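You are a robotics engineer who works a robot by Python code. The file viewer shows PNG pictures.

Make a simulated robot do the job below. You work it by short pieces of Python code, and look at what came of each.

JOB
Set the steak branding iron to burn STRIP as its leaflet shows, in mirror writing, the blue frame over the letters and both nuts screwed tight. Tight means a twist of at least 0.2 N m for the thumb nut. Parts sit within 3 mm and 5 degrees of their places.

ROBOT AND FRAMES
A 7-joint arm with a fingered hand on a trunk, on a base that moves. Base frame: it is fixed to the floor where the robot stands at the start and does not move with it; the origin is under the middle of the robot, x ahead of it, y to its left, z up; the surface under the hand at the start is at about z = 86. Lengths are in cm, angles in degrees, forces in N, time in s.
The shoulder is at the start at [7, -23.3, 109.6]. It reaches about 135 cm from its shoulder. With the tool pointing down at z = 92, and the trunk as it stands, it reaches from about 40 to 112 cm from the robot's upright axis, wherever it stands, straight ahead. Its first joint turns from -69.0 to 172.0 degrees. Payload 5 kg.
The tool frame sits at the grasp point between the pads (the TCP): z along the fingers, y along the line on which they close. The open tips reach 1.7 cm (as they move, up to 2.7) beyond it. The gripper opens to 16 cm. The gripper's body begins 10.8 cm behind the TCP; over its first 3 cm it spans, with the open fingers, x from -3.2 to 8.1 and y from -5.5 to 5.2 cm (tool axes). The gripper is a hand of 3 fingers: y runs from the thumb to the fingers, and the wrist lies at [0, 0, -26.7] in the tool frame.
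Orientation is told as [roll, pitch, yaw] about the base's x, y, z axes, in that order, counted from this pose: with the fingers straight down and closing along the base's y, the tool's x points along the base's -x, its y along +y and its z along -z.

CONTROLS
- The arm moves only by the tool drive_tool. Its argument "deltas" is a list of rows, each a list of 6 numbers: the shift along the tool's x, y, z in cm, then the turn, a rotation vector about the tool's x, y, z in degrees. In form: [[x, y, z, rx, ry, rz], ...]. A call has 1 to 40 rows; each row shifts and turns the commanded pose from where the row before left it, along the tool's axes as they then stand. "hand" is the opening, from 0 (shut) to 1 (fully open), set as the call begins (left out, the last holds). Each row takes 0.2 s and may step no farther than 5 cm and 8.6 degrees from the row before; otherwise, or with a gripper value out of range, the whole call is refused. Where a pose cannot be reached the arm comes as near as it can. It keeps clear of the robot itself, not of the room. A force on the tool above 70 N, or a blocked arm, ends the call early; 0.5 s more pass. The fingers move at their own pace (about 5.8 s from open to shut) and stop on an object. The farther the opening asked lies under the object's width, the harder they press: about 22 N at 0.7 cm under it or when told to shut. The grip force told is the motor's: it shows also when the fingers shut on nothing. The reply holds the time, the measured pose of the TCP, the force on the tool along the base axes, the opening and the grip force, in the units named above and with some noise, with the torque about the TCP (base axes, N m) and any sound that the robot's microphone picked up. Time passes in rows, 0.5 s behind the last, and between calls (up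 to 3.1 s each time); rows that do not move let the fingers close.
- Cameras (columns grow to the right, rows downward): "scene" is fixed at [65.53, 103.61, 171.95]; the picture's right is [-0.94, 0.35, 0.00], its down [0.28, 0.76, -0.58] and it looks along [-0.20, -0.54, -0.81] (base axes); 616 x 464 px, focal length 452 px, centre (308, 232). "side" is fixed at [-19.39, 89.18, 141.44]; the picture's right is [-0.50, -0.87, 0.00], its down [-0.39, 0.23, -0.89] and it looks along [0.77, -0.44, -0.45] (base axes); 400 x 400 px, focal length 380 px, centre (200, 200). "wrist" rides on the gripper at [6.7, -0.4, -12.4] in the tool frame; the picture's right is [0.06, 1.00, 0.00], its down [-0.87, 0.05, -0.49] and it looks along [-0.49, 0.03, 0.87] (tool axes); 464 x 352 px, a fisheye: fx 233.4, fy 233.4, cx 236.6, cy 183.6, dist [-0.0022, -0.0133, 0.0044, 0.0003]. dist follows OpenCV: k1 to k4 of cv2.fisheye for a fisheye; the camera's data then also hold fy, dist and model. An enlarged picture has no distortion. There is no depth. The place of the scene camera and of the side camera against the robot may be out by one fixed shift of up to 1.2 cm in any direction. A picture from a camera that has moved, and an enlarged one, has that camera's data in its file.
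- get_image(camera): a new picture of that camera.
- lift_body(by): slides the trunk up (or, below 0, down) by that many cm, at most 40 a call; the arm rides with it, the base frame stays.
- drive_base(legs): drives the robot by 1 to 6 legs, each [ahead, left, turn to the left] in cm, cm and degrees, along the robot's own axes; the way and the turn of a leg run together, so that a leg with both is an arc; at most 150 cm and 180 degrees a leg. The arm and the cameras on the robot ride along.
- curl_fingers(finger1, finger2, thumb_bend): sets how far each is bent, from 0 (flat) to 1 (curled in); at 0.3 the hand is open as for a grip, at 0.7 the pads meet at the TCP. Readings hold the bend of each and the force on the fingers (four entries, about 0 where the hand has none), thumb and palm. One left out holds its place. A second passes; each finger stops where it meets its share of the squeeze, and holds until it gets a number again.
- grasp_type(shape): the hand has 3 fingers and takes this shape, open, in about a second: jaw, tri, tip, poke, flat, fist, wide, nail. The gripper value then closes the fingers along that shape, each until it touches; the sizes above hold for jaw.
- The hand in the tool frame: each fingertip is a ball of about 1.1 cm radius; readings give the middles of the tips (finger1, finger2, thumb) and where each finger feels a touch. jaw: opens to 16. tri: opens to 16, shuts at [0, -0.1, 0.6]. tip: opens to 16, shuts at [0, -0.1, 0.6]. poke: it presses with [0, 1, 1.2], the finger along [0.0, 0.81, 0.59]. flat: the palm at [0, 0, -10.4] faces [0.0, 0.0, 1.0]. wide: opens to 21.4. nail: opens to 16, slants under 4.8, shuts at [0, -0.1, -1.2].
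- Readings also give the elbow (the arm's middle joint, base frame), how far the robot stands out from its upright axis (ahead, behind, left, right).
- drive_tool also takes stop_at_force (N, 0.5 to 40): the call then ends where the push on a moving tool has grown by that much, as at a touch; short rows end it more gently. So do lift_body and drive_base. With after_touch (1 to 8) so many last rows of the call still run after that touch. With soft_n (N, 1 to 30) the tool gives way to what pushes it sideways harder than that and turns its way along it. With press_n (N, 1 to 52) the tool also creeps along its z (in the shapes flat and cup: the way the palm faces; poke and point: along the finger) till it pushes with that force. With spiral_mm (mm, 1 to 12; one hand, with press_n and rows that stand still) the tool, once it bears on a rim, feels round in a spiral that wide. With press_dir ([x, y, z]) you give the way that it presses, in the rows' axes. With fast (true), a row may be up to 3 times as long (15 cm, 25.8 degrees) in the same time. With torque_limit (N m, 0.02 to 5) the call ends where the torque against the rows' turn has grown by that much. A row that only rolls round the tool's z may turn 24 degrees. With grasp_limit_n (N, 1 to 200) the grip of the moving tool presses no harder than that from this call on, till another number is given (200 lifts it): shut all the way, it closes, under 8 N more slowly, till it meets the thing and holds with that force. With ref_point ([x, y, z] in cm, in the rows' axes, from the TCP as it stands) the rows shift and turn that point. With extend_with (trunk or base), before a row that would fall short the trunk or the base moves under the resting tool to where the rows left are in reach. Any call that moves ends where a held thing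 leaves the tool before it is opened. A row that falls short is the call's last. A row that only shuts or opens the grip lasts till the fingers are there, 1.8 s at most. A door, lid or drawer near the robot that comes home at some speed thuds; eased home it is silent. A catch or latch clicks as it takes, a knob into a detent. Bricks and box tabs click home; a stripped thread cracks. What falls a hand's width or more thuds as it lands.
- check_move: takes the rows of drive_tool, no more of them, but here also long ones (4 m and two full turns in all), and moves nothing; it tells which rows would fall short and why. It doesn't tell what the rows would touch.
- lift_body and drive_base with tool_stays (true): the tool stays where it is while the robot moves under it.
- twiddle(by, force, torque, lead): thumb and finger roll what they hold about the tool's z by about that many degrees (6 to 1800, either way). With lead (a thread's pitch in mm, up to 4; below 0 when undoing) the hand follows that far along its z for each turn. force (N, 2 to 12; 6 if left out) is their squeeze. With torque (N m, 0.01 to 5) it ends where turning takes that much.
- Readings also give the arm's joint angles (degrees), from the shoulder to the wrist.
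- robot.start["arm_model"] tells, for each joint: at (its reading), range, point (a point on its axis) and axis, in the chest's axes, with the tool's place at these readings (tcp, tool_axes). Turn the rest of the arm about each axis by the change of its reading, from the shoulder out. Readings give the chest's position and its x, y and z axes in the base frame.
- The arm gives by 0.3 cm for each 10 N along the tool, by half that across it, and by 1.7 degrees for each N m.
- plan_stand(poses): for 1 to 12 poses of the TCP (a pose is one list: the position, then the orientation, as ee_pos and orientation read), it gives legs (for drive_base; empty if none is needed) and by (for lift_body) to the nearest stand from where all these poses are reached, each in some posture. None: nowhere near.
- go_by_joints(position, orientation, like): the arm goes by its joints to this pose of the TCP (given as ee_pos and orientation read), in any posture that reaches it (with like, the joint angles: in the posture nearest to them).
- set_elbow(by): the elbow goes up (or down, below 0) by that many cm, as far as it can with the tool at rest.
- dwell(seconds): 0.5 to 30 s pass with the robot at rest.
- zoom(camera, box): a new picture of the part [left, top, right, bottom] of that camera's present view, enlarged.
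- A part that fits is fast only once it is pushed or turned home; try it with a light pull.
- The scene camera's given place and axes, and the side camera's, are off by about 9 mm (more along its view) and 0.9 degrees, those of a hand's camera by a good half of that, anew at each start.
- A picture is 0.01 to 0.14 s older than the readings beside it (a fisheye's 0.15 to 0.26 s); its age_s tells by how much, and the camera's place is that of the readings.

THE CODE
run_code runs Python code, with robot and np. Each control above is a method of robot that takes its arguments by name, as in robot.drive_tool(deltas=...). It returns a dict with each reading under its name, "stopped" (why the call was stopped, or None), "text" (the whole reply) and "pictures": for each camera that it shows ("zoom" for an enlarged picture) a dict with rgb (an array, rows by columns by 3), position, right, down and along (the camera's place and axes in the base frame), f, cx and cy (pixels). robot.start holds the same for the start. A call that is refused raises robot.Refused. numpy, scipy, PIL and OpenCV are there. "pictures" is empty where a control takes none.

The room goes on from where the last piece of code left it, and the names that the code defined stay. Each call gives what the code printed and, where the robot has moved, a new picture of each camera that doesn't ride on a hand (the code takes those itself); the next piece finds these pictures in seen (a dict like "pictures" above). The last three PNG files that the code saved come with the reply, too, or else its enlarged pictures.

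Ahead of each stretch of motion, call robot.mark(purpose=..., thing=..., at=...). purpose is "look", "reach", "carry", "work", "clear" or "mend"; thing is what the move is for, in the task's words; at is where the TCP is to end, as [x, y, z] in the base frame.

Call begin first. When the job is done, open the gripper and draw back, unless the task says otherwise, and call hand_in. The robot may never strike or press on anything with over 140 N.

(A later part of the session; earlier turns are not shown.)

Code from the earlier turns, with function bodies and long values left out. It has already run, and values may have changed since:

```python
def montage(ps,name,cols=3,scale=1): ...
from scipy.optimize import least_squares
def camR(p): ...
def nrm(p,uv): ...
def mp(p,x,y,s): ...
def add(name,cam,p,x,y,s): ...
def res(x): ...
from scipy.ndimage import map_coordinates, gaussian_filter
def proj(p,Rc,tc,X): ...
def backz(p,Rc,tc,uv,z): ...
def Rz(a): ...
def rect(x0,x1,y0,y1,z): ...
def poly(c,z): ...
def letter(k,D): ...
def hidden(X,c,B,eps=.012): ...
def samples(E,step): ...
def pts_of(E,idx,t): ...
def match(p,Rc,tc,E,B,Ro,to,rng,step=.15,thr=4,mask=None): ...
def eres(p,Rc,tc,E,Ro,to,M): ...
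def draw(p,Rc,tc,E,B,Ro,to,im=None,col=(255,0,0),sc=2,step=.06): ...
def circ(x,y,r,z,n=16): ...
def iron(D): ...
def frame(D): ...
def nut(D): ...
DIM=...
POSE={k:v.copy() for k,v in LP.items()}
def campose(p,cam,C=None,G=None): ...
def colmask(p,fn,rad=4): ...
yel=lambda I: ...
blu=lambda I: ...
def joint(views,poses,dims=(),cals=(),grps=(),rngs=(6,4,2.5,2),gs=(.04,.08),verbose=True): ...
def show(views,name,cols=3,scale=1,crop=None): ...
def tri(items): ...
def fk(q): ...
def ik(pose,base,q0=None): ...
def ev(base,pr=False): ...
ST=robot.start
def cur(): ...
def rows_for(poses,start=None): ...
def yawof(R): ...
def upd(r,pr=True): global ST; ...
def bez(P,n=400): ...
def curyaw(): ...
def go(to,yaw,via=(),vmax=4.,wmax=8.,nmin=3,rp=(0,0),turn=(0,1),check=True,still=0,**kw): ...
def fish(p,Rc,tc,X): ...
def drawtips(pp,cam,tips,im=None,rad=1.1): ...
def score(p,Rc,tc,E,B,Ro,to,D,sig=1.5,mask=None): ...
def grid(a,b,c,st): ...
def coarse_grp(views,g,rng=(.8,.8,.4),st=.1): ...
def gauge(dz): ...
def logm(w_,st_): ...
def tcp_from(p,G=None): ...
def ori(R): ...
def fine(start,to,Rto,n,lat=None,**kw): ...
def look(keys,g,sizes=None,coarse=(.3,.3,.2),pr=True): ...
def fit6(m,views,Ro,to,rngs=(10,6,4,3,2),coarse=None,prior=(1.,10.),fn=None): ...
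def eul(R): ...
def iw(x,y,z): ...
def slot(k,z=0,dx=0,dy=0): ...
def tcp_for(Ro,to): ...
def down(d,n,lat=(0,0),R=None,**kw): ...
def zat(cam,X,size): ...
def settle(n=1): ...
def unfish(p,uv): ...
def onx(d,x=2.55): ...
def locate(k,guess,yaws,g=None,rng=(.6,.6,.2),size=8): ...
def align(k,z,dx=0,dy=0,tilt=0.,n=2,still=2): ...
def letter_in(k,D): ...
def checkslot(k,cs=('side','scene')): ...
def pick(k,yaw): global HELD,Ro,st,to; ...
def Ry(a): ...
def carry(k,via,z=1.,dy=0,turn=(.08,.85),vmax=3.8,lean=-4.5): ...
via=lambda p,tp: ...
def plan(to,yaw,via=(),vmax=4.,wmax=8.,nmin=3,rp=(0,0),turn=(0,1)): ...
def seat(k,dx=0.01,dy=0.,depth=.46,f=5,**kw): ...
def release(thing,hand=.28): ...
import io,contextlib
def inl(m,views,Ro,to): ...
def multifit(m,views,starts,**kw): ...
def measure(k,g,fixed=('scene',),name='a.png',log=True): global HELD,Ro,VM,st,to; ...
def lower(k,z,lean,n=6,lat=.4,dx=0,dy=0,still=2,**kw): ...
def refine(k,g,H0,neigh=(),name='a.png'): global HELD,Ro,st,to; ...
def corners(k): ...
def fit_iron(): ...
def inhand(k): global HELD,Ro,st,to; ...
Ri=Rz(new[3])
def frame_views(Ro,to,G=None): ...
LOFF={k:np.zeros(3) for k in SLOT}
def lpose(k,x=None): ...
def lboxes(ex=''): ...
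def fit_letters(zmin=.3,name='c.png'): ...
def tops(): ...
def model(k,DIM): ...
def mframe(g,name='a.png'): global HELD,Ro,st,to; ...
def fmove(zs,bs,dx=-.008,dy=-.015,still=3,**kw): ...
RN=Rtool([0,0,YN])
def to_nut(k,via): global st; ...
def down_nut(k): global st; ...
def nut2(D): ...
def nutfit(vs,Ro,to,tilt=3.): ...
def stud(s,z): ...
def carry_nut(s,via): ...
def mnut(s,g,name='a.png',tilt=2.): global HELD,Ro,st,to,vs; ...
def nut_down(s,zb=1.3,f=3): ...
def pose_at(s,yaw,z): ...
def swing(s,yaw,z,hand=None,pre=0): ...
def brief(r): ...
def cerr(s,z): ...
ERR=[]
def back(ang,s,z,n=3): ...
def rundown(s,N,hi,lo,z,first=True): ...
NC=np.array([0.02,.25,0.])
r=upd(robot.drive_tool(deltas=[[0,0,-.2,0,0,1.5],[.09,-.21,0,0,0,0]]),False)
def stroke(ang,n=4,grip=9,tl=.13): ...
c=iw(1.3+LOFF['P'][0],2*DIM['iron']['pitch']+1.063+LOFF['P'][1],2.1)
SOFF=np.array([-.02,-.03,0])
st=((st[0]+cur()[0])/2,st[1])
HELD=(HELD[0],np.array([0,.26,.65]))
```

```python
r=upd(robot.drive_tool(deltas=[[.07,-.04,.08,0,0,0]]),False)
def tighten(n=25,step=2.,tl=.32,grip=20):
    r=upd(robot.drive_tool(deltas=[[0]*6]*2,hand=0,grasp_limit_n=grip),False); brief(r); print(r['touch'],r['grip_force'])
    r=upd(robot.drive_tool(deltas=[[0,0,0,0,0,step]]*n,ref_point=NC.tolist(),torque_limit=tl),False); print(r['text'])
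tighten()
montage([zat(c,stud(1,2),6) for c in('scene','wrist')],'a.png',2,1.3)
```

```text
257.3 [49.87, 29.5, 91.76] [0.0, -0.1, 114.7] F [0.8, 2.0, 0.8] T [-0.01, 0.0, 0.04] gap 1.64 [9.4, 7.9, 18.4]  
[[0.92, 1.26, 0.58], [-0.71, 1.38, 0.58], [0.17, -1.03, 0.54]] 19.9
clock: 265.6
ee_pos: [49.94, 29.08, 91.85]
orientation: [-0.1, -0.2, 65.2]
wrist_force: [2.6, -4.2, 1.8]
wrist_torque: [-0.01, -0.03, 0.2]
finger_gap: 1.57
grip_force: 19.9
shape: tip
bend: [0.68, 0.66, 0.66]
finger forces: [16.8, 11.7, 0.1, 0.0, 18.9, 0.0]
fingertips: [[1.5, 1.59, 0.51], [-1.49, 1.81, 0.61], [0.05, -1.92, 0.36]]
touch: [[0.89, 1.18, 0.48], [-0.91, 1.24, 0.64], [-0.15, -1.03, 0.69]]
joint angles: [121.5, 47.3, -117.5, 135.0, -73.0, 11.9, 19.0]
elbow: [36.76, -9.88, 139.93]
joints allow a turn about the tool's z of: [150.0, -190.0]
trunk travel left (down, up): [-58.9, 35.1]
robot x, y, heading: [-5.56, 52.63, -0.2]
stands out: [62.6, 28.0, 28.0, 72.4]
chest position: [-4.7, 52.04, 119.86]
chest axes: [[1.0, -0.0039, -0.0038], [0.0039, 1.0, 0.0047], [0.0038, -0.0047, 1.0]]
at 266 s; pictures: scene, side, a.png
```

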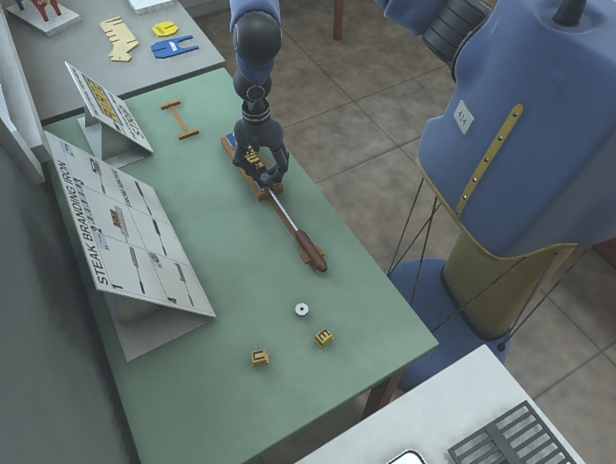

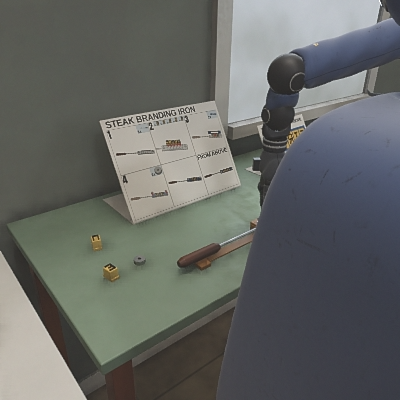

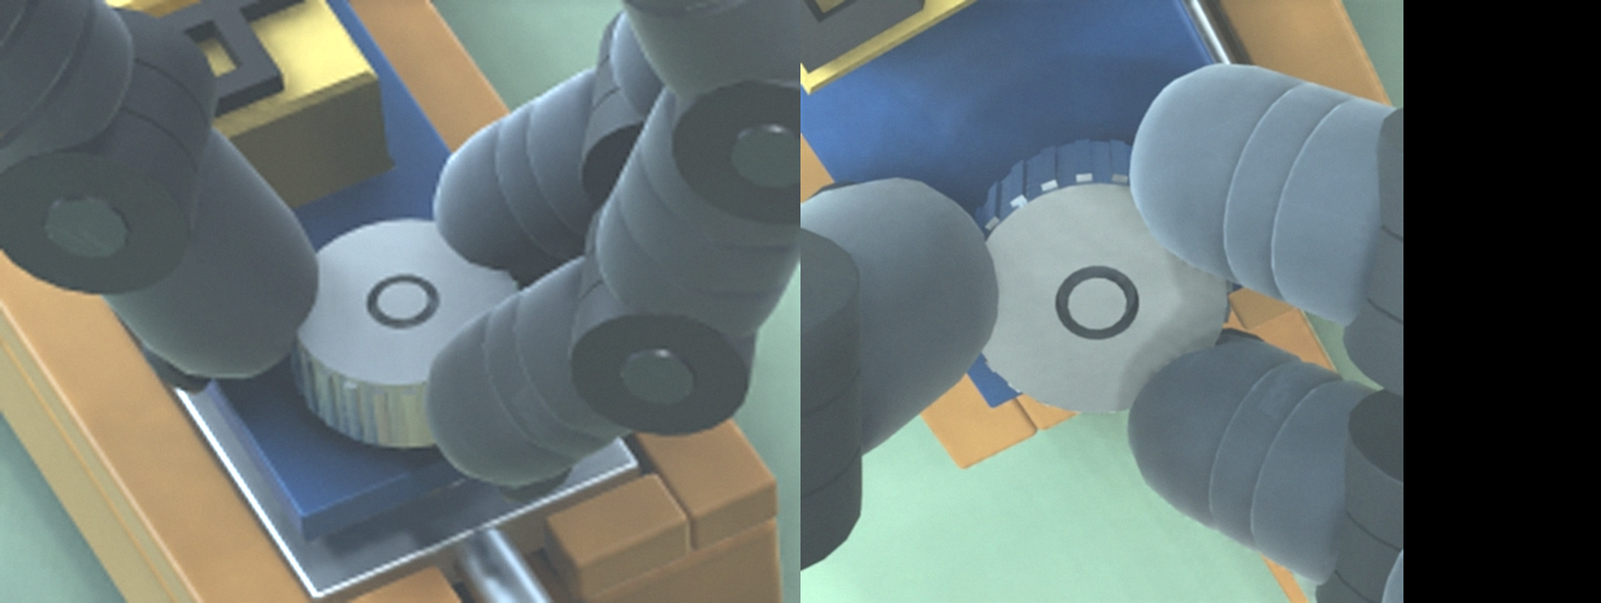

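```python
def knurl(s):
    q=zat('wrist',stud(s,2),5); cp=campose(q,'wrist'); p,R=tcp_from(q)
    with contextlib.redirect_stdout(io.StringIO()): _,c=nutfit([(q,*cp)],np.eye(3),p+R@[0,.26,.55],.2)
    y=yawof(R); A=np.radians(y+180+np.arange(-37.5,37.5,.25)+12)
    X=c+np.c_[1.355*np.cos(A),1.355*np.sin(A),-.085+0*A]; uv=proj(q,*cp,X)
    I=map_coordinates(np.asarray(q['rgb'],float)[...,0],[uv[:,1]-.5,uv[:,0]-.5],order=1); z=((I-I.mean())*np.exp(24j*A)).mean()
    print('  knurl phase',round(np.degrees(np.angle(z))/24%15,1),'strength',round(abs(z),1),'hand yaw',round(y,1))
knurl(1)
for i in range(2):
    r=upd(robot.drive_tool(deltas=[[0,0,0,0,0,2.75]]*2+[[0]*6]*2,ref_point=NC.tolist(),torque_limit=.16),False); brief(r); knurl(1)
    if r['stopped']: break
```

```text
knurl phase 14.8 strength 16.8 hand yaw 65.2
266.4 [49.89, 28.98, 91.82] [-0.1, -0.1, 59.6] F [-1.8, -6.3, 1.2] T [0.0, -0.01, 0.19] gap 1.5 [14.9, 13.4, 17.7]  
  knurl phase 0.4 strength 13.7 hand yaw 59.6
267.3 [49.84, 28.93, 91.8] [0.0, 0.0, 54.4] F [-2.9, -8.4, 2.3] T [-0.03, 0.01, 0.25] gap 1.51 [16.6, 13.5, 17.6]  
  knurl phase 1.1 strength 10.9 hand yaw 54.4
at 267 s; pictures: scene, side, 635_zoom.png, 638_zoom.png, 641_zoom.png
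```

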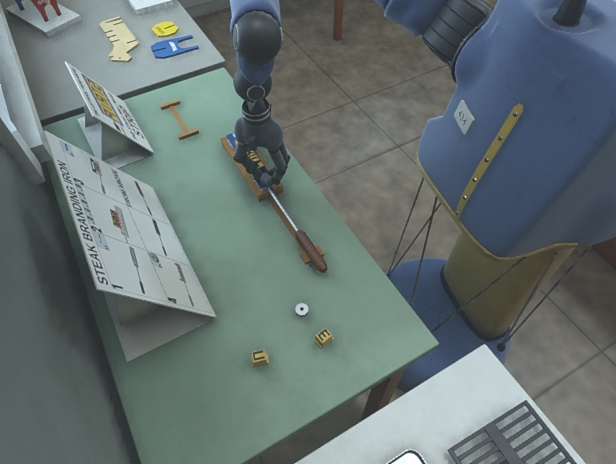

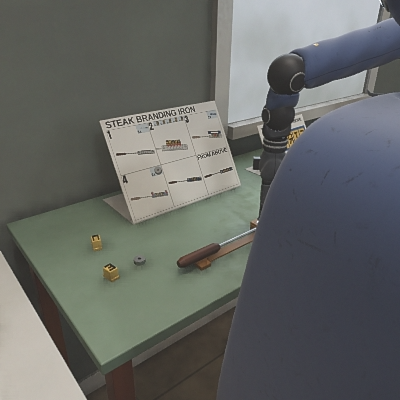

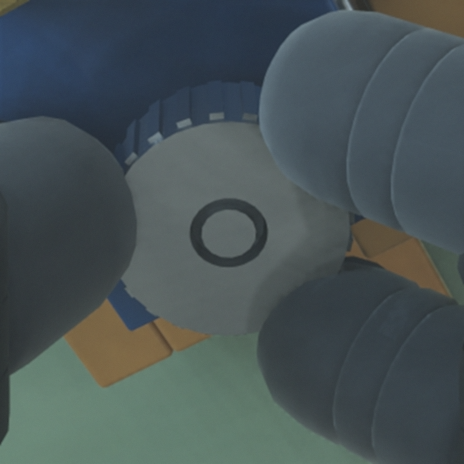

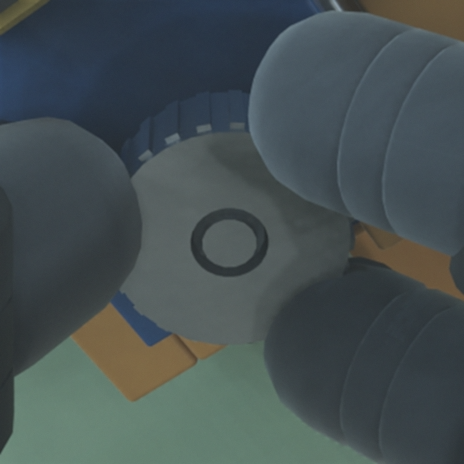

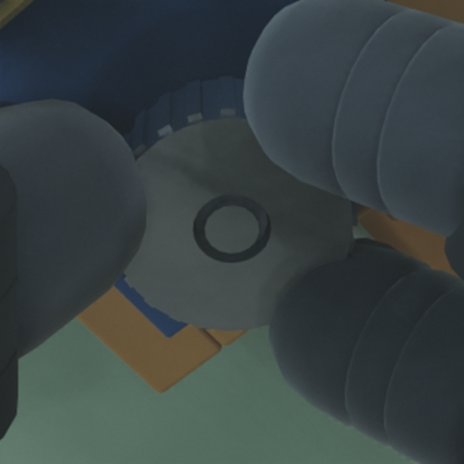

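```python
upd(robot.drive_tool(deltas=[[0]*6],hand=3.1/16),False); brief(ST); st=cur()
swing(1,108,2.62); settle(2)
HELD=(HELD[0],np.array([0,.26,.62])); mnut(1,'w42',tilt=.5); print(cerr(1,2.62),ST.get('touch')); knurl(1)
```

```text
270.1 [49.92, 28.96, 91.9] [0.2, 0.0, 55.1] F [0.4, -0.2, 0.0] T [0.01, -0.03, 0.02] gap 3.18 [0.0, 0.1, 0.0]  
{'clock': 272.1, 'ee_pos': [49.8, 29.47, 91.86], 'orientation': [-0.2, 0.2, 106.9], 'wrist_force': [0.5, -1.3, 0.1], 'finger_gap': 3.18, 'grip_force': 0.0, 'stopped': None}
{'clock': 272.5, 'ee_pos': [49.79, 29.46, 91.85], 'orientation': [-0.1, 0.1, 106.9], 'wrist_force': [0.4, -0.3, -0.2], 'finger_gap': 3.18, 'grip_force': 0.1, 'stopped': None}
[('iron', 'wrist', 312, 0.47)]
w42 [-0.01  -0.017  0.126  0.002  0.006  0.05 ]
  fit n1 [(95, 0.27), (84, 1.19)]
top [ 0.013 -0.009  1.943] bottom [ 0.015 -0.006  0.633] [ 0.105 -0.103  8.458] held [0.075 0.197 0.634]
[-0.016  0.086 -0.062] None
  knurl phase 1.1 strength 23.2 hand yaw 106.7
at 273 s; pictures: scene, side, a.png
```

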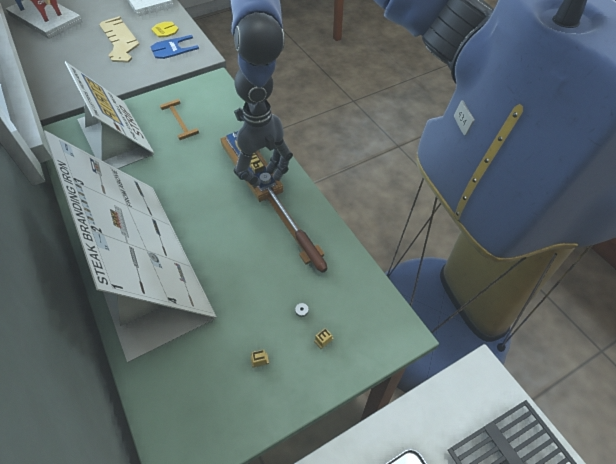

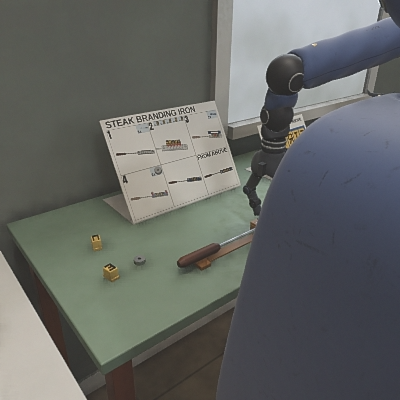

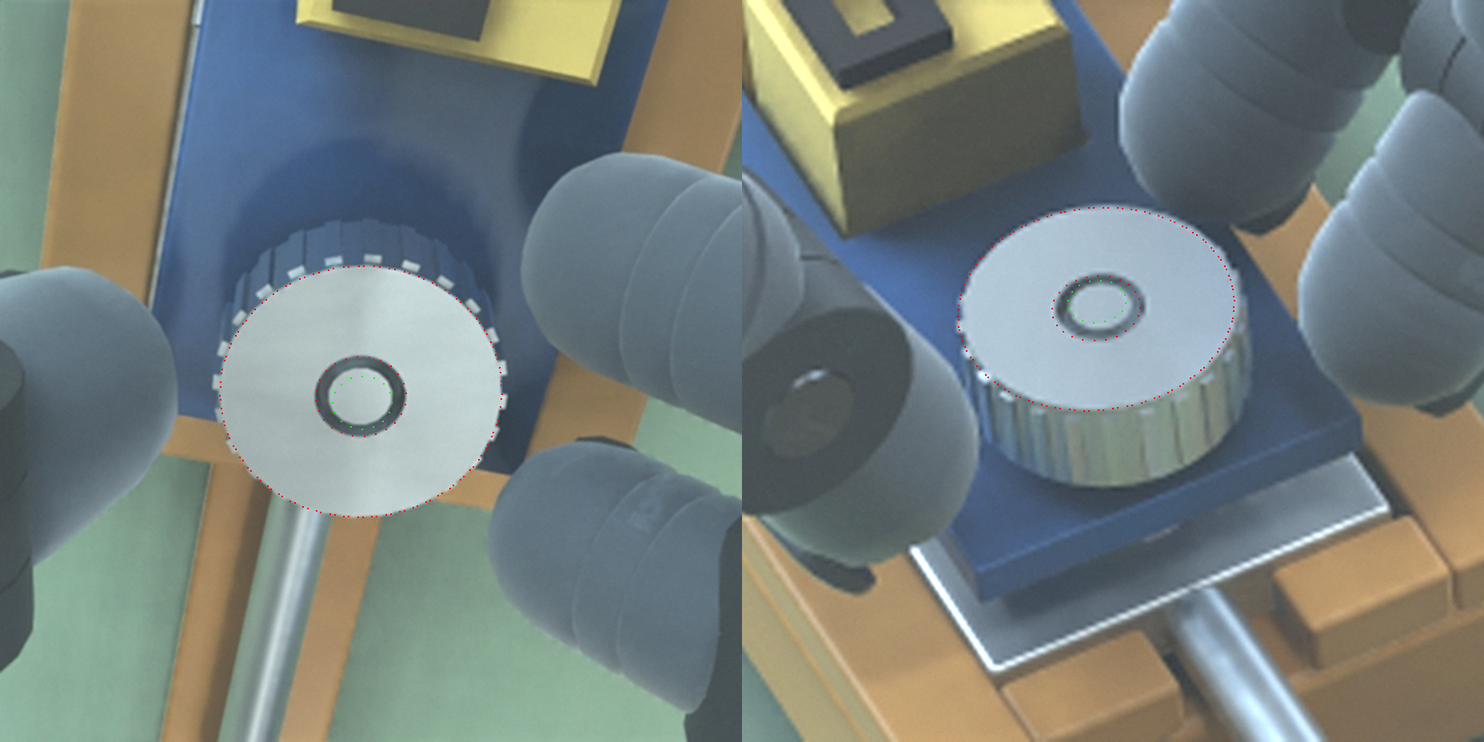

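```python
r=upd(robot.drive_tool(deltas=[[0]*6]*3,hand=0,grasp_limit_n=200),False); brief(r); print(r['touch'],r['fingertips'],r['grip_force']); knurl(1)
r=upd(robot.drive_tool(deltas=[[0,0,0,0,0,3]]*7,ref_point=NC.tolist(),torque_limit=.3),False); brief(r); print(r['touch'],r['fingertips'],r['grip_force']); knurl(1)
montage([zat(c,stud(1,2),6) for c in('scene','wrist')],'a.png',2,1.3)
```

```text
274.1 [49.83, 29.49, 91.84] [-0.1, 0.1, 106.9] F [1.9, 1.2, 0.2] T [-0.05, 0.0, 0.08] gap 1.66 [7.5, 5.3, 14.1]  
[[0.92, 1.22, 0.58], [-0.78, 1.11, 0.58], [0.19, -1.1, 0.45]] [[1.47, 1.72, 0.66], [-1.55, 1.6, 0.59], [0.03, -2.01, 0.37]] 15.8
  knurl phase 1.2 strength 21.4 hand yaw 106.8
276.3 [49.91, 29.31, 91.8] [-0.3, 0.0, 86.0] F [1.3, -5.9, 0.2] T [0.02, -0.07, 0.23] gap 1.65 [14.6, 10.1, 20.0]  
[[1.03, 1.02, 0.63], [-1.01, 1.09, 0.55], [0.03, -1.07, 0.52]] [[1.57, 1.47, 0.7], [-1.51, 1.71, 0.61], [0.03, -2.01, 0.37]] 22.5
  knurl phase 13.2 strength 22.2 hand yaw 85.8
at 276 s; pictures: scene, side, a.png
```

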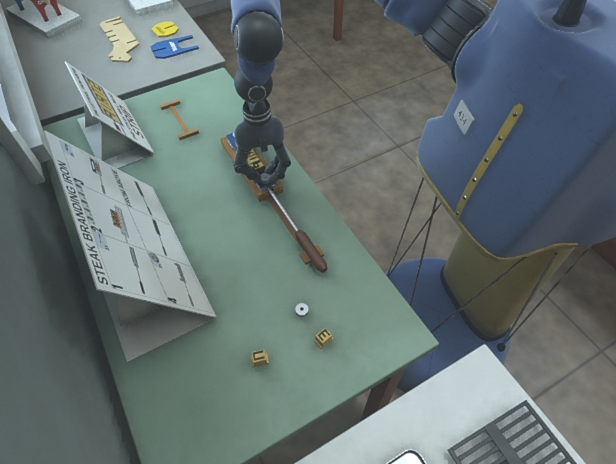

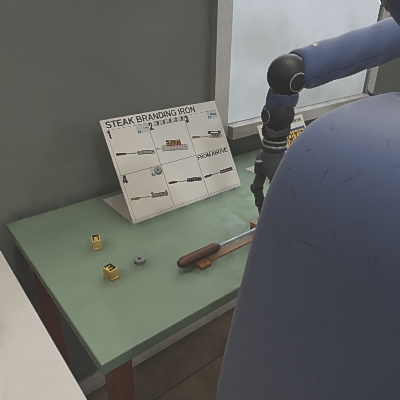

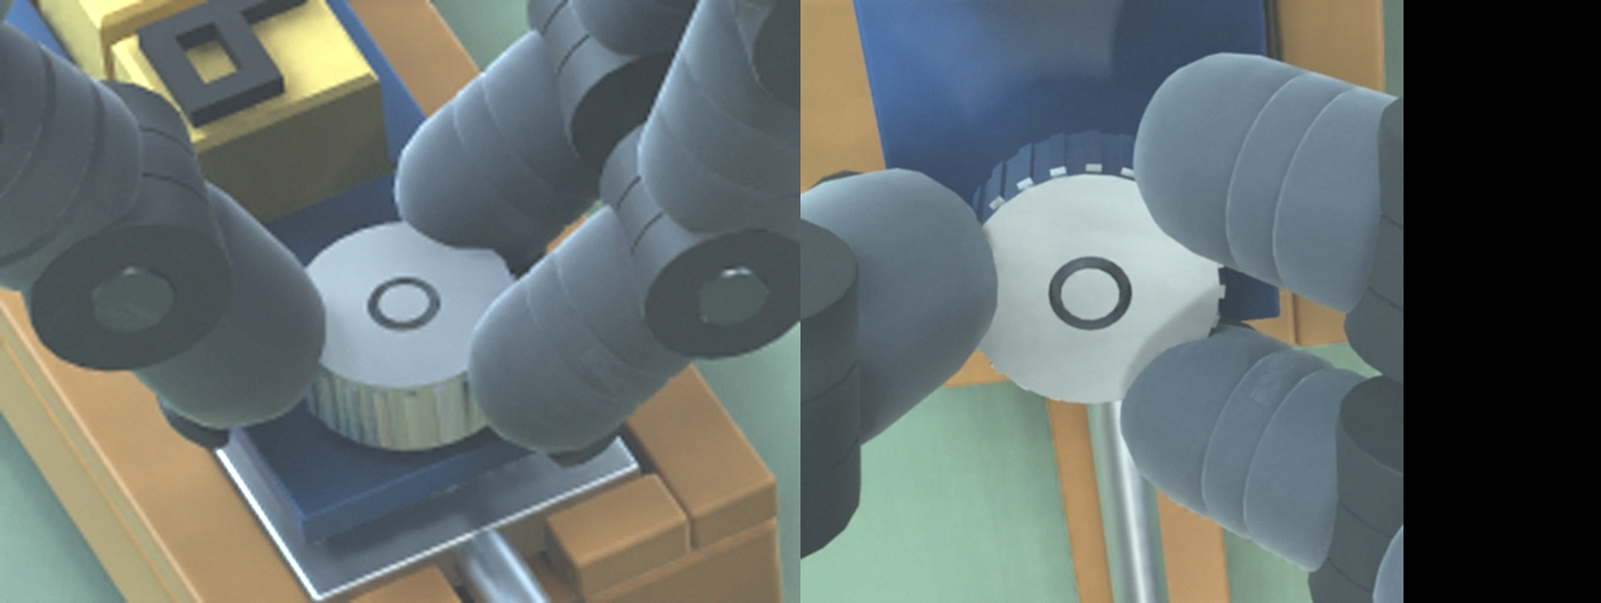

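```python
KNOWN=set(robot.start.keys())|{'touch','mean force',"joints allow a turn about the tool's z of"}
def brief(r): print(r['clock'],r['ee_pos'],r['orientation'],'F',r['wrist_force'],'T',r['wrist_torque'],'gap',r['finger_gap'],[r['finger forces'][i] for i in(0,1,4)],r['stopped'] or '',{k:r[k] for k in r if k not in KNOWN} or '')
for i in range(4):
    r=upd(robot.drive_tool(deltas=[[0,0,0,0,0,2.5]]*2,ref_point=NC.tolist(),torque_limit=.14),False); brief(r); knurl(1)
    if r['stopped'] or r['wrist_torque'][2]>.32 or np.linalg.norm(r['wrist_force'])>12: break
print(r['touch'],r['fingertips'])
montage([zat(c,stud(1,2),6) for c in('scene','wrist')],'a.png',2,1.3)
```

```text
277.0 [49.9, 29.29, 91.78] [-0.5, 0.0, 81.0] F [1.8, -6.5, 0.6] T [0.0, -0.01, 0.31] gap 1.65 [14.8, 10.3, 21.6]  
  knurl phase 13.3 strength 20.3 hand yaw 80.8
277.6 [49.91, 29.33, 91.8] [-0.5, 0.1, 76.3] F [1.4, -5.6, 1.8] T [-0.03, -0.07, 0.25] gap 1.65 [16.8, 9.5, 22.6]  
  knurl phase 12.2 strength 21.6 hand yaw 76.3
278.2 [49.92, 29.34, 91.83] [-0.6, 0.0, 71.5] F [3.2, -3.1, 0.1] T [-0.01, -0.05, 0.34] gap 1.65 [19.0, 9.3, 23.3]  
  knurl phase 12.4 strength 24.1 hand yaw 71.5
[[1.06, 1.01, 0.58], [-0.91, 1.26, 0.59], [0.1, -1.17, 0.5]] [[1.57, 1.47, 0.7], [-1.51, 1.71, 0.61], [0.03, -2.01, 0.37]]
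at 278 s; pictures: scene, side, a.png
```

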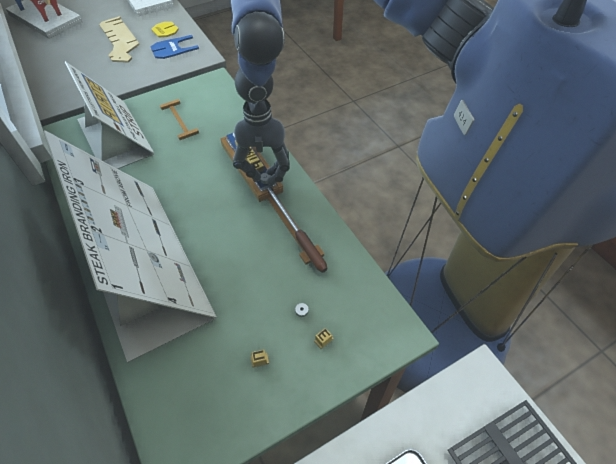

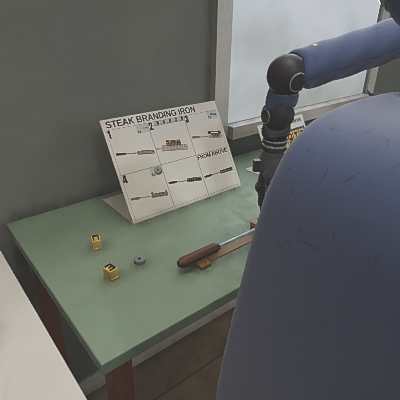

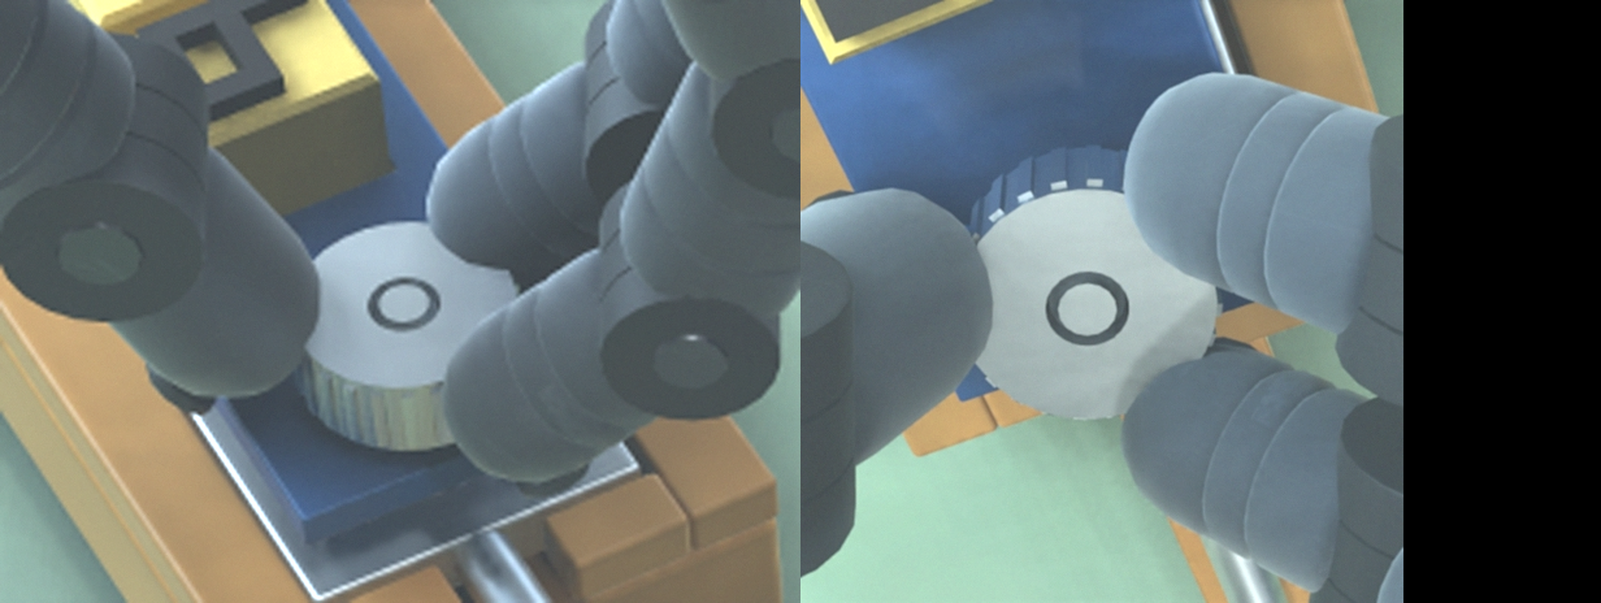

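```python
release('thumb nut at the handle end',3.6/16)
to_nut('n2',lambda p,h:[p+[0,0,6],p+[0,1,8],h+[0,-4,7],h+[0,0,3]])
```

```text
{'clock': 279.4, 'ee_pos': [49.74, 29.39, 91.72], 'orientation': [-0.4, -0.1, 70.6], 'wrist_force': [1.1, 0.1, -0.7], 'finger_gap': 3.75, 'grip_force': 0.0, 'stopped': None}
{'clock': 283.5, 'ee_pos': [53.06, 64.65, 91.11], 'orientation': [0.3, 0.1, 99.0], 'wrist_force': [-0.4, -0.5, -0.3], 'finger_gap': 3.61, 'grip_force': 0.1, 'stopped': None}
[117.6, 7.5, -111.2, 115.8, -62.9, 17.3, 8.0]
[('n2', 'wrist', 56, 0.21)]
wn2 [-0.097 -0.149 -0.035 -0.014  0.007  0.005]
tcp by sight [52.903 64.616 91.237] [ 0.19   0.087 99.117] mount [  6.527  -0.351 -12.601]
nut in tool [-0.048  0.04   3.881]
at 284 s; pictures: scene, side, a.png
```

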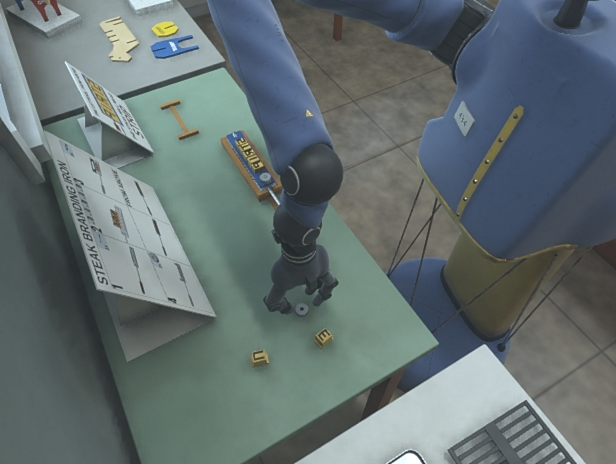

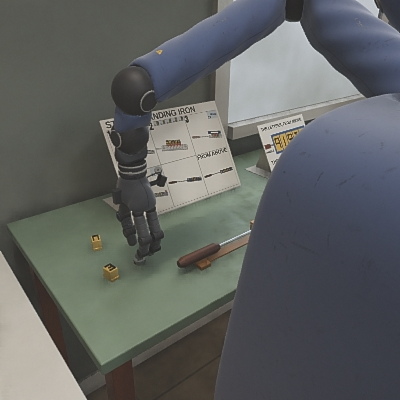

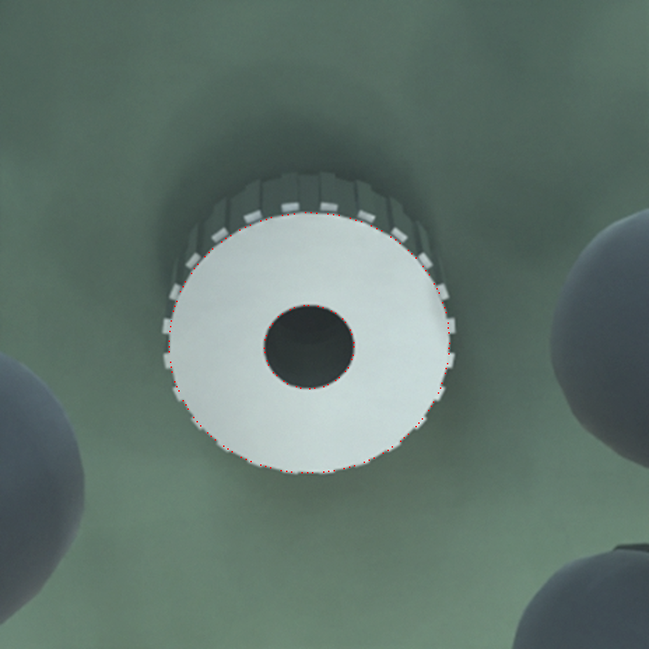

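```python
def fit_iron2(studs=(1,-1)):
    D=DIM['iron']; E=[((-D['px'],D['py'],D['pz']),(D['px'],D['py'],D['pz'])),((D['px'],D['py'],D['pz']),(D['px'],-D['py'],D['pz']))]
    for s_ in studs: E+=circ(0,s_*D['sy'],.295,D['sz'],40)
    E=np.array(E,float); B=np.zeros((0,2,3)); qs=[zat('scene',iw(0,y,.5),8) for y in(-8.5,8.5)]; z=POSE['iron'][2]; x=np.r_[POSE['iron'][:2],POSE['iron'][3]]
    for rng in(4,3,2):
        Ms=[match(q,*campose(q,'scene'),E,B,Rz(x[2]),np.r_[x[:2],z],rng,step=.25,thr=2.5) for q in qs]
        x=least_squares(lambda x:np.concatenate([eres(q,*campose(q,'scene'),E,Rz(x[2]),np.r_[x[:2],z],M) for q,M in zip(qs,Ms)]),x,loss='cauchy',f_scale=rng*.4).x
    print('iron moved',Ri.T@np.r_[x[:2]-POSE['iron'][:2],0],x[2]-POSE['iron'][3])
    vs=[(q,*campose(q,'scene')) for q in qs]; a=fit6('frame',vs,Ri,iw(0,-.06,.58),rngs=(5,3,2),prior=(.3,2)); print('frame',Ri.T@(a[1]-np.r_[x[:2],z]),eul(Rz(x[2]).T@a[0]))
    montage([draw(*v,E,B,Rz(x[2]),np.r_[x[:2],z]) for v in vs],'b.png',2,.75); return np.r_[x[:2],z,x[2]]
new=fit_iron2(); POSE['iron']=new; Ri=Rz(new[3]); fit_letters(zmin=1.2)
down_nut('n2')
```

```text
iron moved [ 0.   -0.01  0.  ] -0.010422950704452205
  fit frame [(80, 0.29), (232, 0.72)]
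frame [-0.028  0.08   0.687] [-0.105 -0.336 -0.236]
P [-0.077  0.05  -0.649] 256 0.24
I [-0.092  0.084 -0.659] 181 0.25
R [-0.087  0.038 -0.547] 207 0.23
T [-0.112  0.023 -0.41 ] 209 0.24
S [-0.128  0.068 -0.358] 266 0.25
{'clock': 286.1, 'ee_pos': [53.25, 64.65, 88.0], 'orientation': [0.2, 0.0, 99.5], 'wrist_force': [0.0, 0.1, 0.4], 'finger_gap': 3.19, 'grip_force': 0.0, 'stopped': "stopped in row 10: the force on the tool changed by as much as was asked; the commanded pose now lies on the row's line, as far along as the tool got"}
[0.1, 0.1, 0.0, 0.0, 0.7, 0.1] [[1.43, 2.74, 0.6], [-1.5, 2.65, 0.58], [0.03, -2.87, 0.55]] [None, None, [0.09, -3.12, 1.88]] None
[('n2', 'wrist', 58, 0.22)]
wdn2 [-0.121  0.004  0.1    0.005  0.009  0.004]
tcp by sight [53.038 64.694 87.875] [ 0.123 -0.066 99.487] mount [  6.607  -0.302 -12.201]
nut in tool [0.013 0.197 0.519]
at 286 s; pictures: scene, side, b.png, c.png, a.png
```

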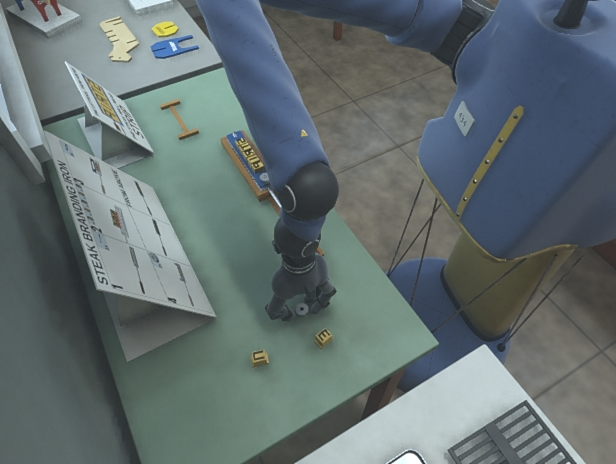

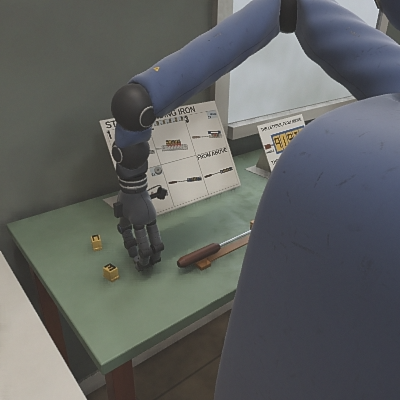

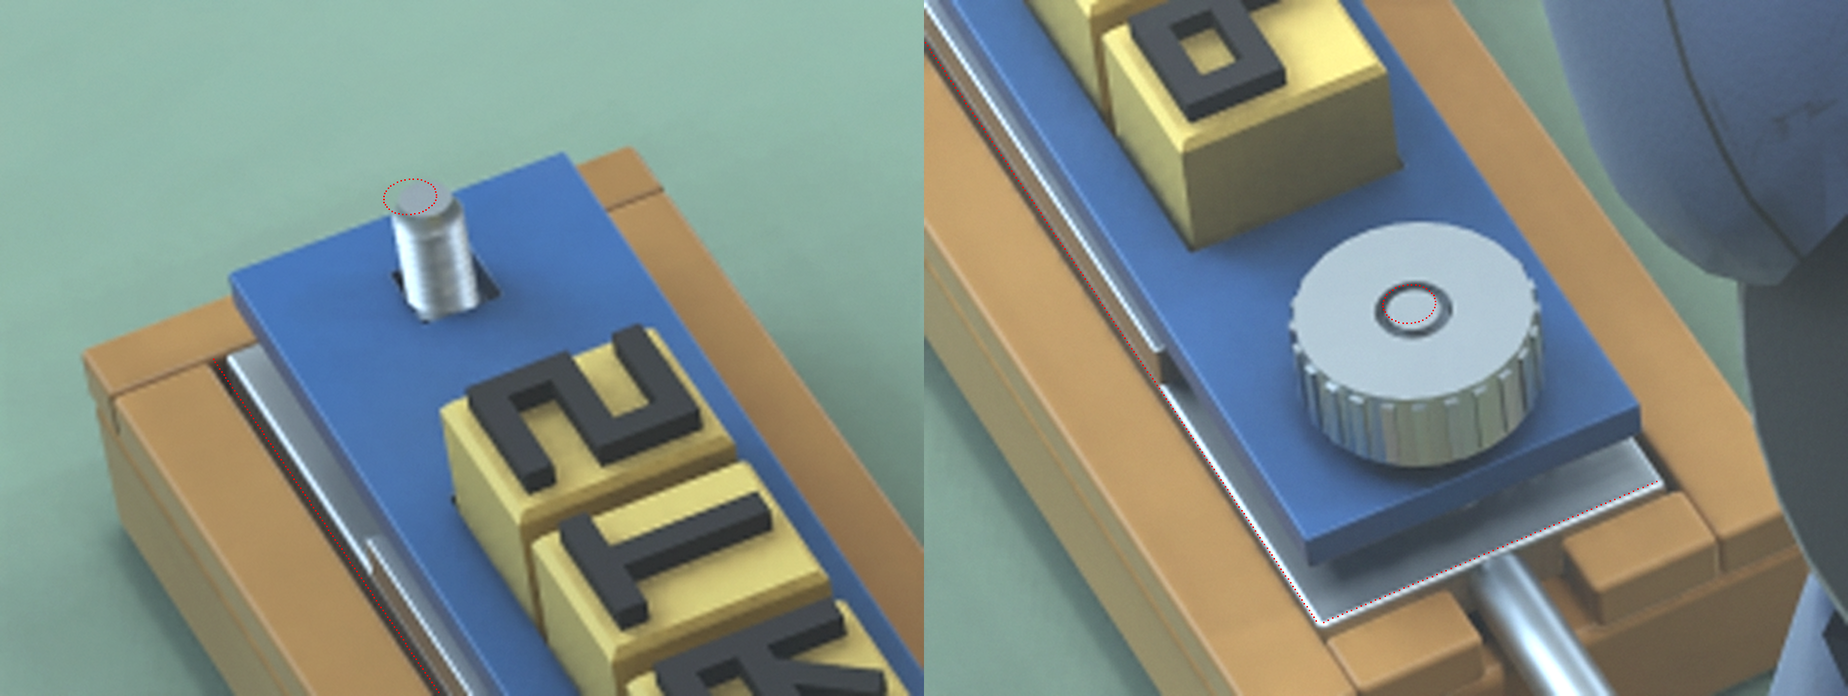

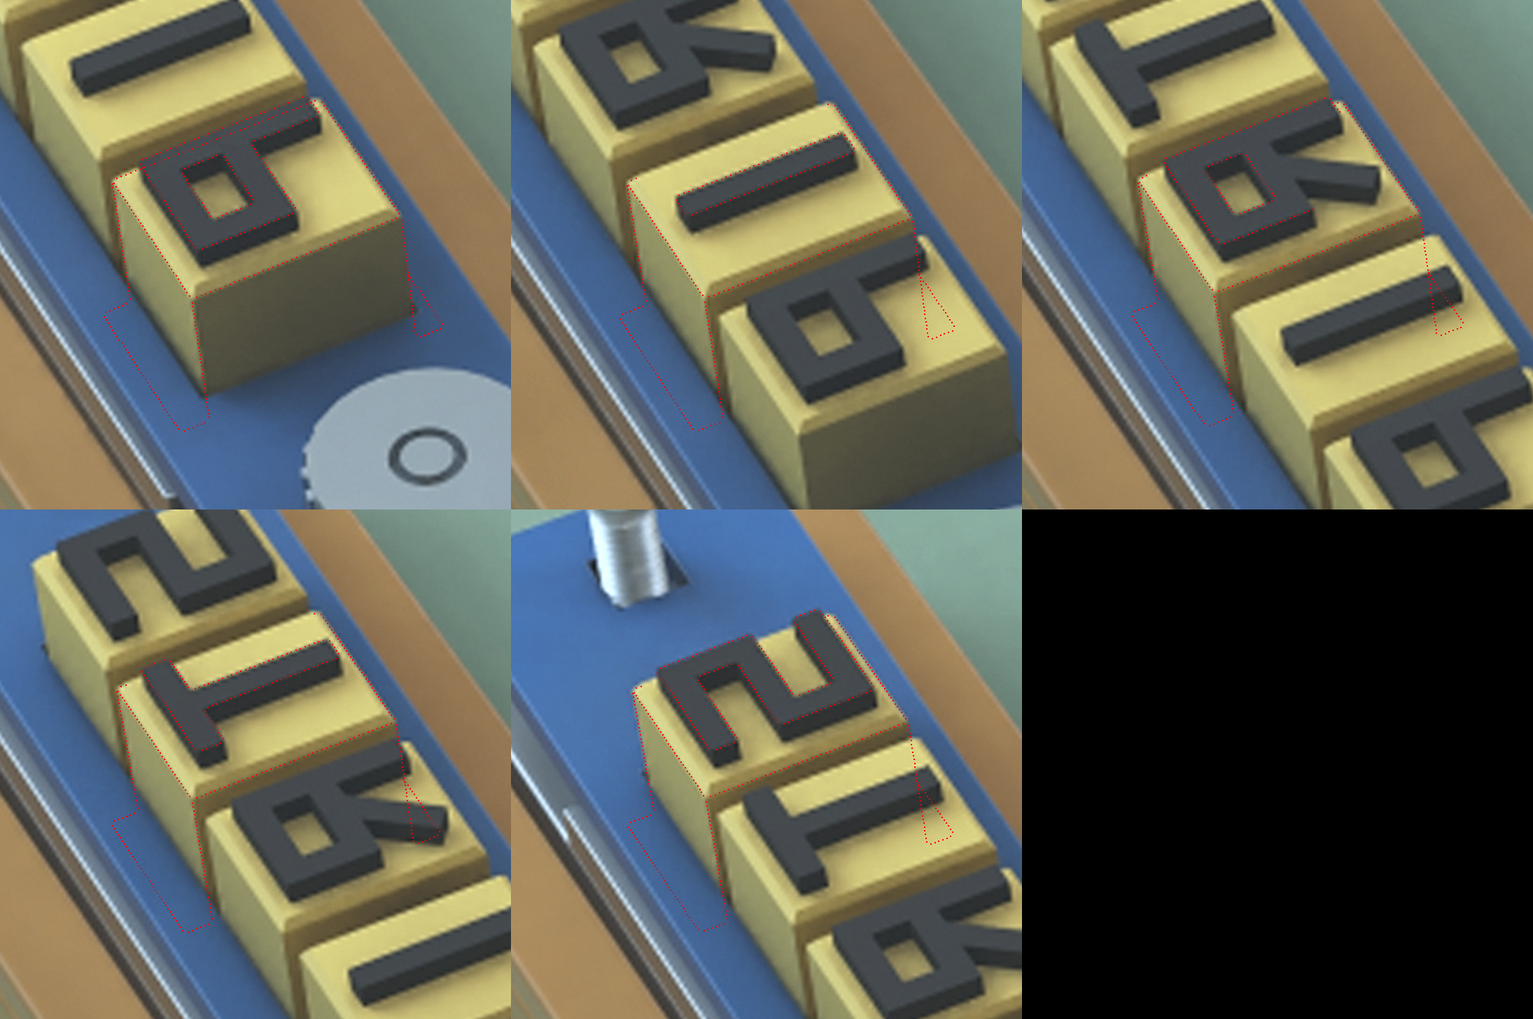

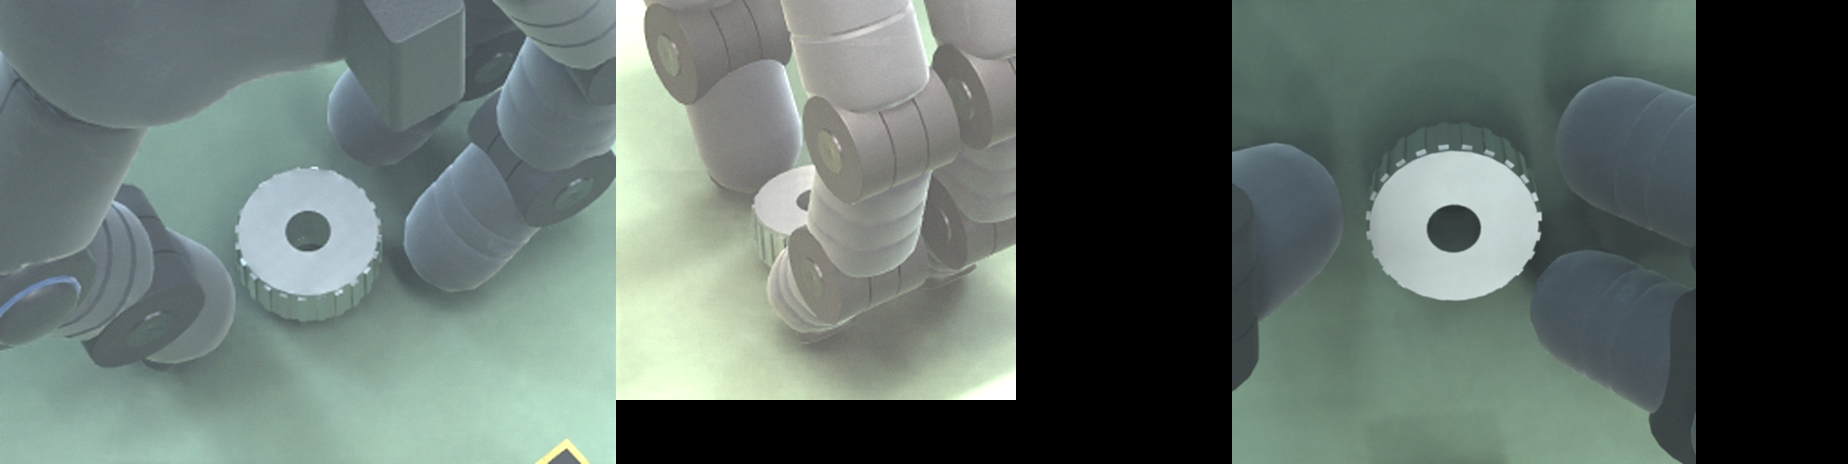

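```python
import inspect
print(SOFF, NC, ERR, st, HELD)
w=robot.get_image(camera='wrist')
from PIL import Image
Image.fromarray(w['pictures']['wrist']['rgb']).resize((928,704)).save('w.png')
```

```text
[-0.02 -0.03  0.  ] [0.02 0.25 0.  ] [array([ 0.21 , -0.031, -0.01 ]), array([ 0.009, -0.073, -0.049]), array([ 0.07 , -0.091,  0.02 ]), array([ 0.05 , -0.124, -0.059])] (array([53.038, 64.694, 87.875]), array([[ 0.165, -0.986, -0.002],
       [-0.986, -0.165,  0.001],
       [-0.001,  0.002, -1.   ]])) (array([[-0.015, -1.   ,  0.006],
       [-1.   ,  0.015, -0.003],
       [ 0.003, -0.006, -1.   ]]), array([0.075, 0.197, 0.634]))
at 286 s; pictures: w.png
```

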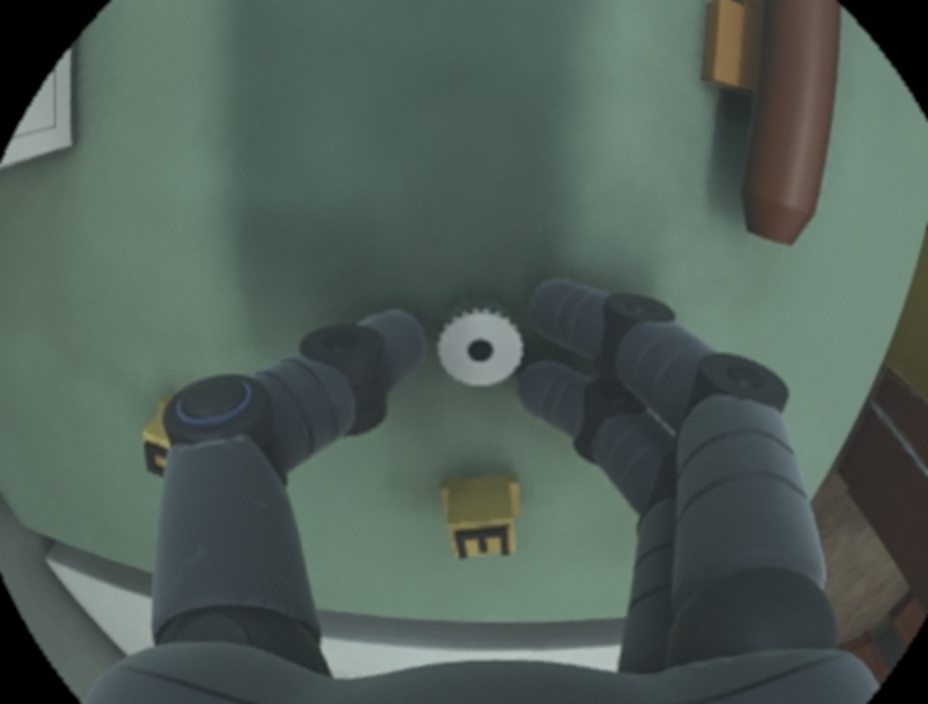

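```python
r=upd(robot.drive_tool(deltas=[[0]*6]*3,hand=0,grasp_limit_n=9)); brief(r)
print(r['fingertips'],r['finger forces'],r.get('touch'))
HELD=(RN.T@Ri,np.array([.02,.26,.53]))
tp,Rt=tcp_for(Ri,stud(-1,4.3)); print(tp,ori(Rt),stud(-1,0),stud(1,0))
p=cur()[0]
P=plan(tp,ori(Rt)[2],[p+[0,0,8],p+[0,-2,13],tp+[0,3,6],tp+[0,0,3]],3,8.,3,ori(Rt)[:2],(0,1))
print(np.array([x[0] for x in P]))
print(robot.check_move(deltas=rows_for(P,cur()))['text'])
w=robot.get_image(camera='wrist')
Image.fromarray(w['pictures']['wrist']['rgb']).resize((928,704)).save('w.png')
```

```text
{'clock': 288.4, 'ee_pos': [53.26, 64.64, 88.01], 'orientation': [0.3, -0.1, 99.5], 'wrist_force': [0.0, 1.4, 2.1], 'finger_gap': 1.63, 'grip_force': 6.9, 'stopped': None}
288.4 [53.26, 64.64, 88.01] [0.3, -0.1, 99.5] F [0.0, 1.4, 2.1] T [0.03, -0.01, 0.03] gap 1.63 [2.2, 4.5, 7.9]  
[[1.48, 1.79, 0.62], [-1.5, 1.81, 0.65], [0.05, -1.99, 0.5]] [2.2, 4.5, 0.0, 0.0, 7.9, 0.0] [[0.79, 1.17, 0.63], [-0.88, 1.24, 0.68], [0.09, -1.3, 0.66]]
[52.851 10.83  94.121] [ 0.     0.    99.225] [52.598 10.768 89.291] [49.591 29.305 89.291]
[[53.26  64.63  88.737]
 [53.259 64.499 90.185]
 [53.255 63.776 92.231]
 [53.24  61.767 94.305]
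 [53.221 59.195 95.653]
 [53.199 56.435 96.572]
 [53.178 53.603 97.235]
 [53.155 50.735 97.728]
 [53.133 47.849 98.098]
 [53.11  44.952 98.371]
 [53.087 42.048 98.565]
 [53.064 39.141 98.691]
 [53.041 36.232 98.755]
 [53.019 33.322 98.761]
 [52.996 30.412 98.709]
 [52.973 27.504 98.597]
 [52.951 24.6   98.42 ]
 [52.929 21.701 98.165]
 [52.907 18.813 97.81 ]
 [52.887 16.167 97.351]
 [52.872 13.996 96.806]
 [52.86  12.332 96.152]
 [52.853 11.256 95.361]
 [52.852 10.867 94.567]
 [52.851 10.83  94.121]]
every row is in reach
fingertips at the last pose, as now bent (base frame): [[51.3, 9.1, 93.4], [50.8, 12.0, 93.3], [54.8, 11.2, 93.5]]
at 288 s; pictures: scene, side, w.png
```

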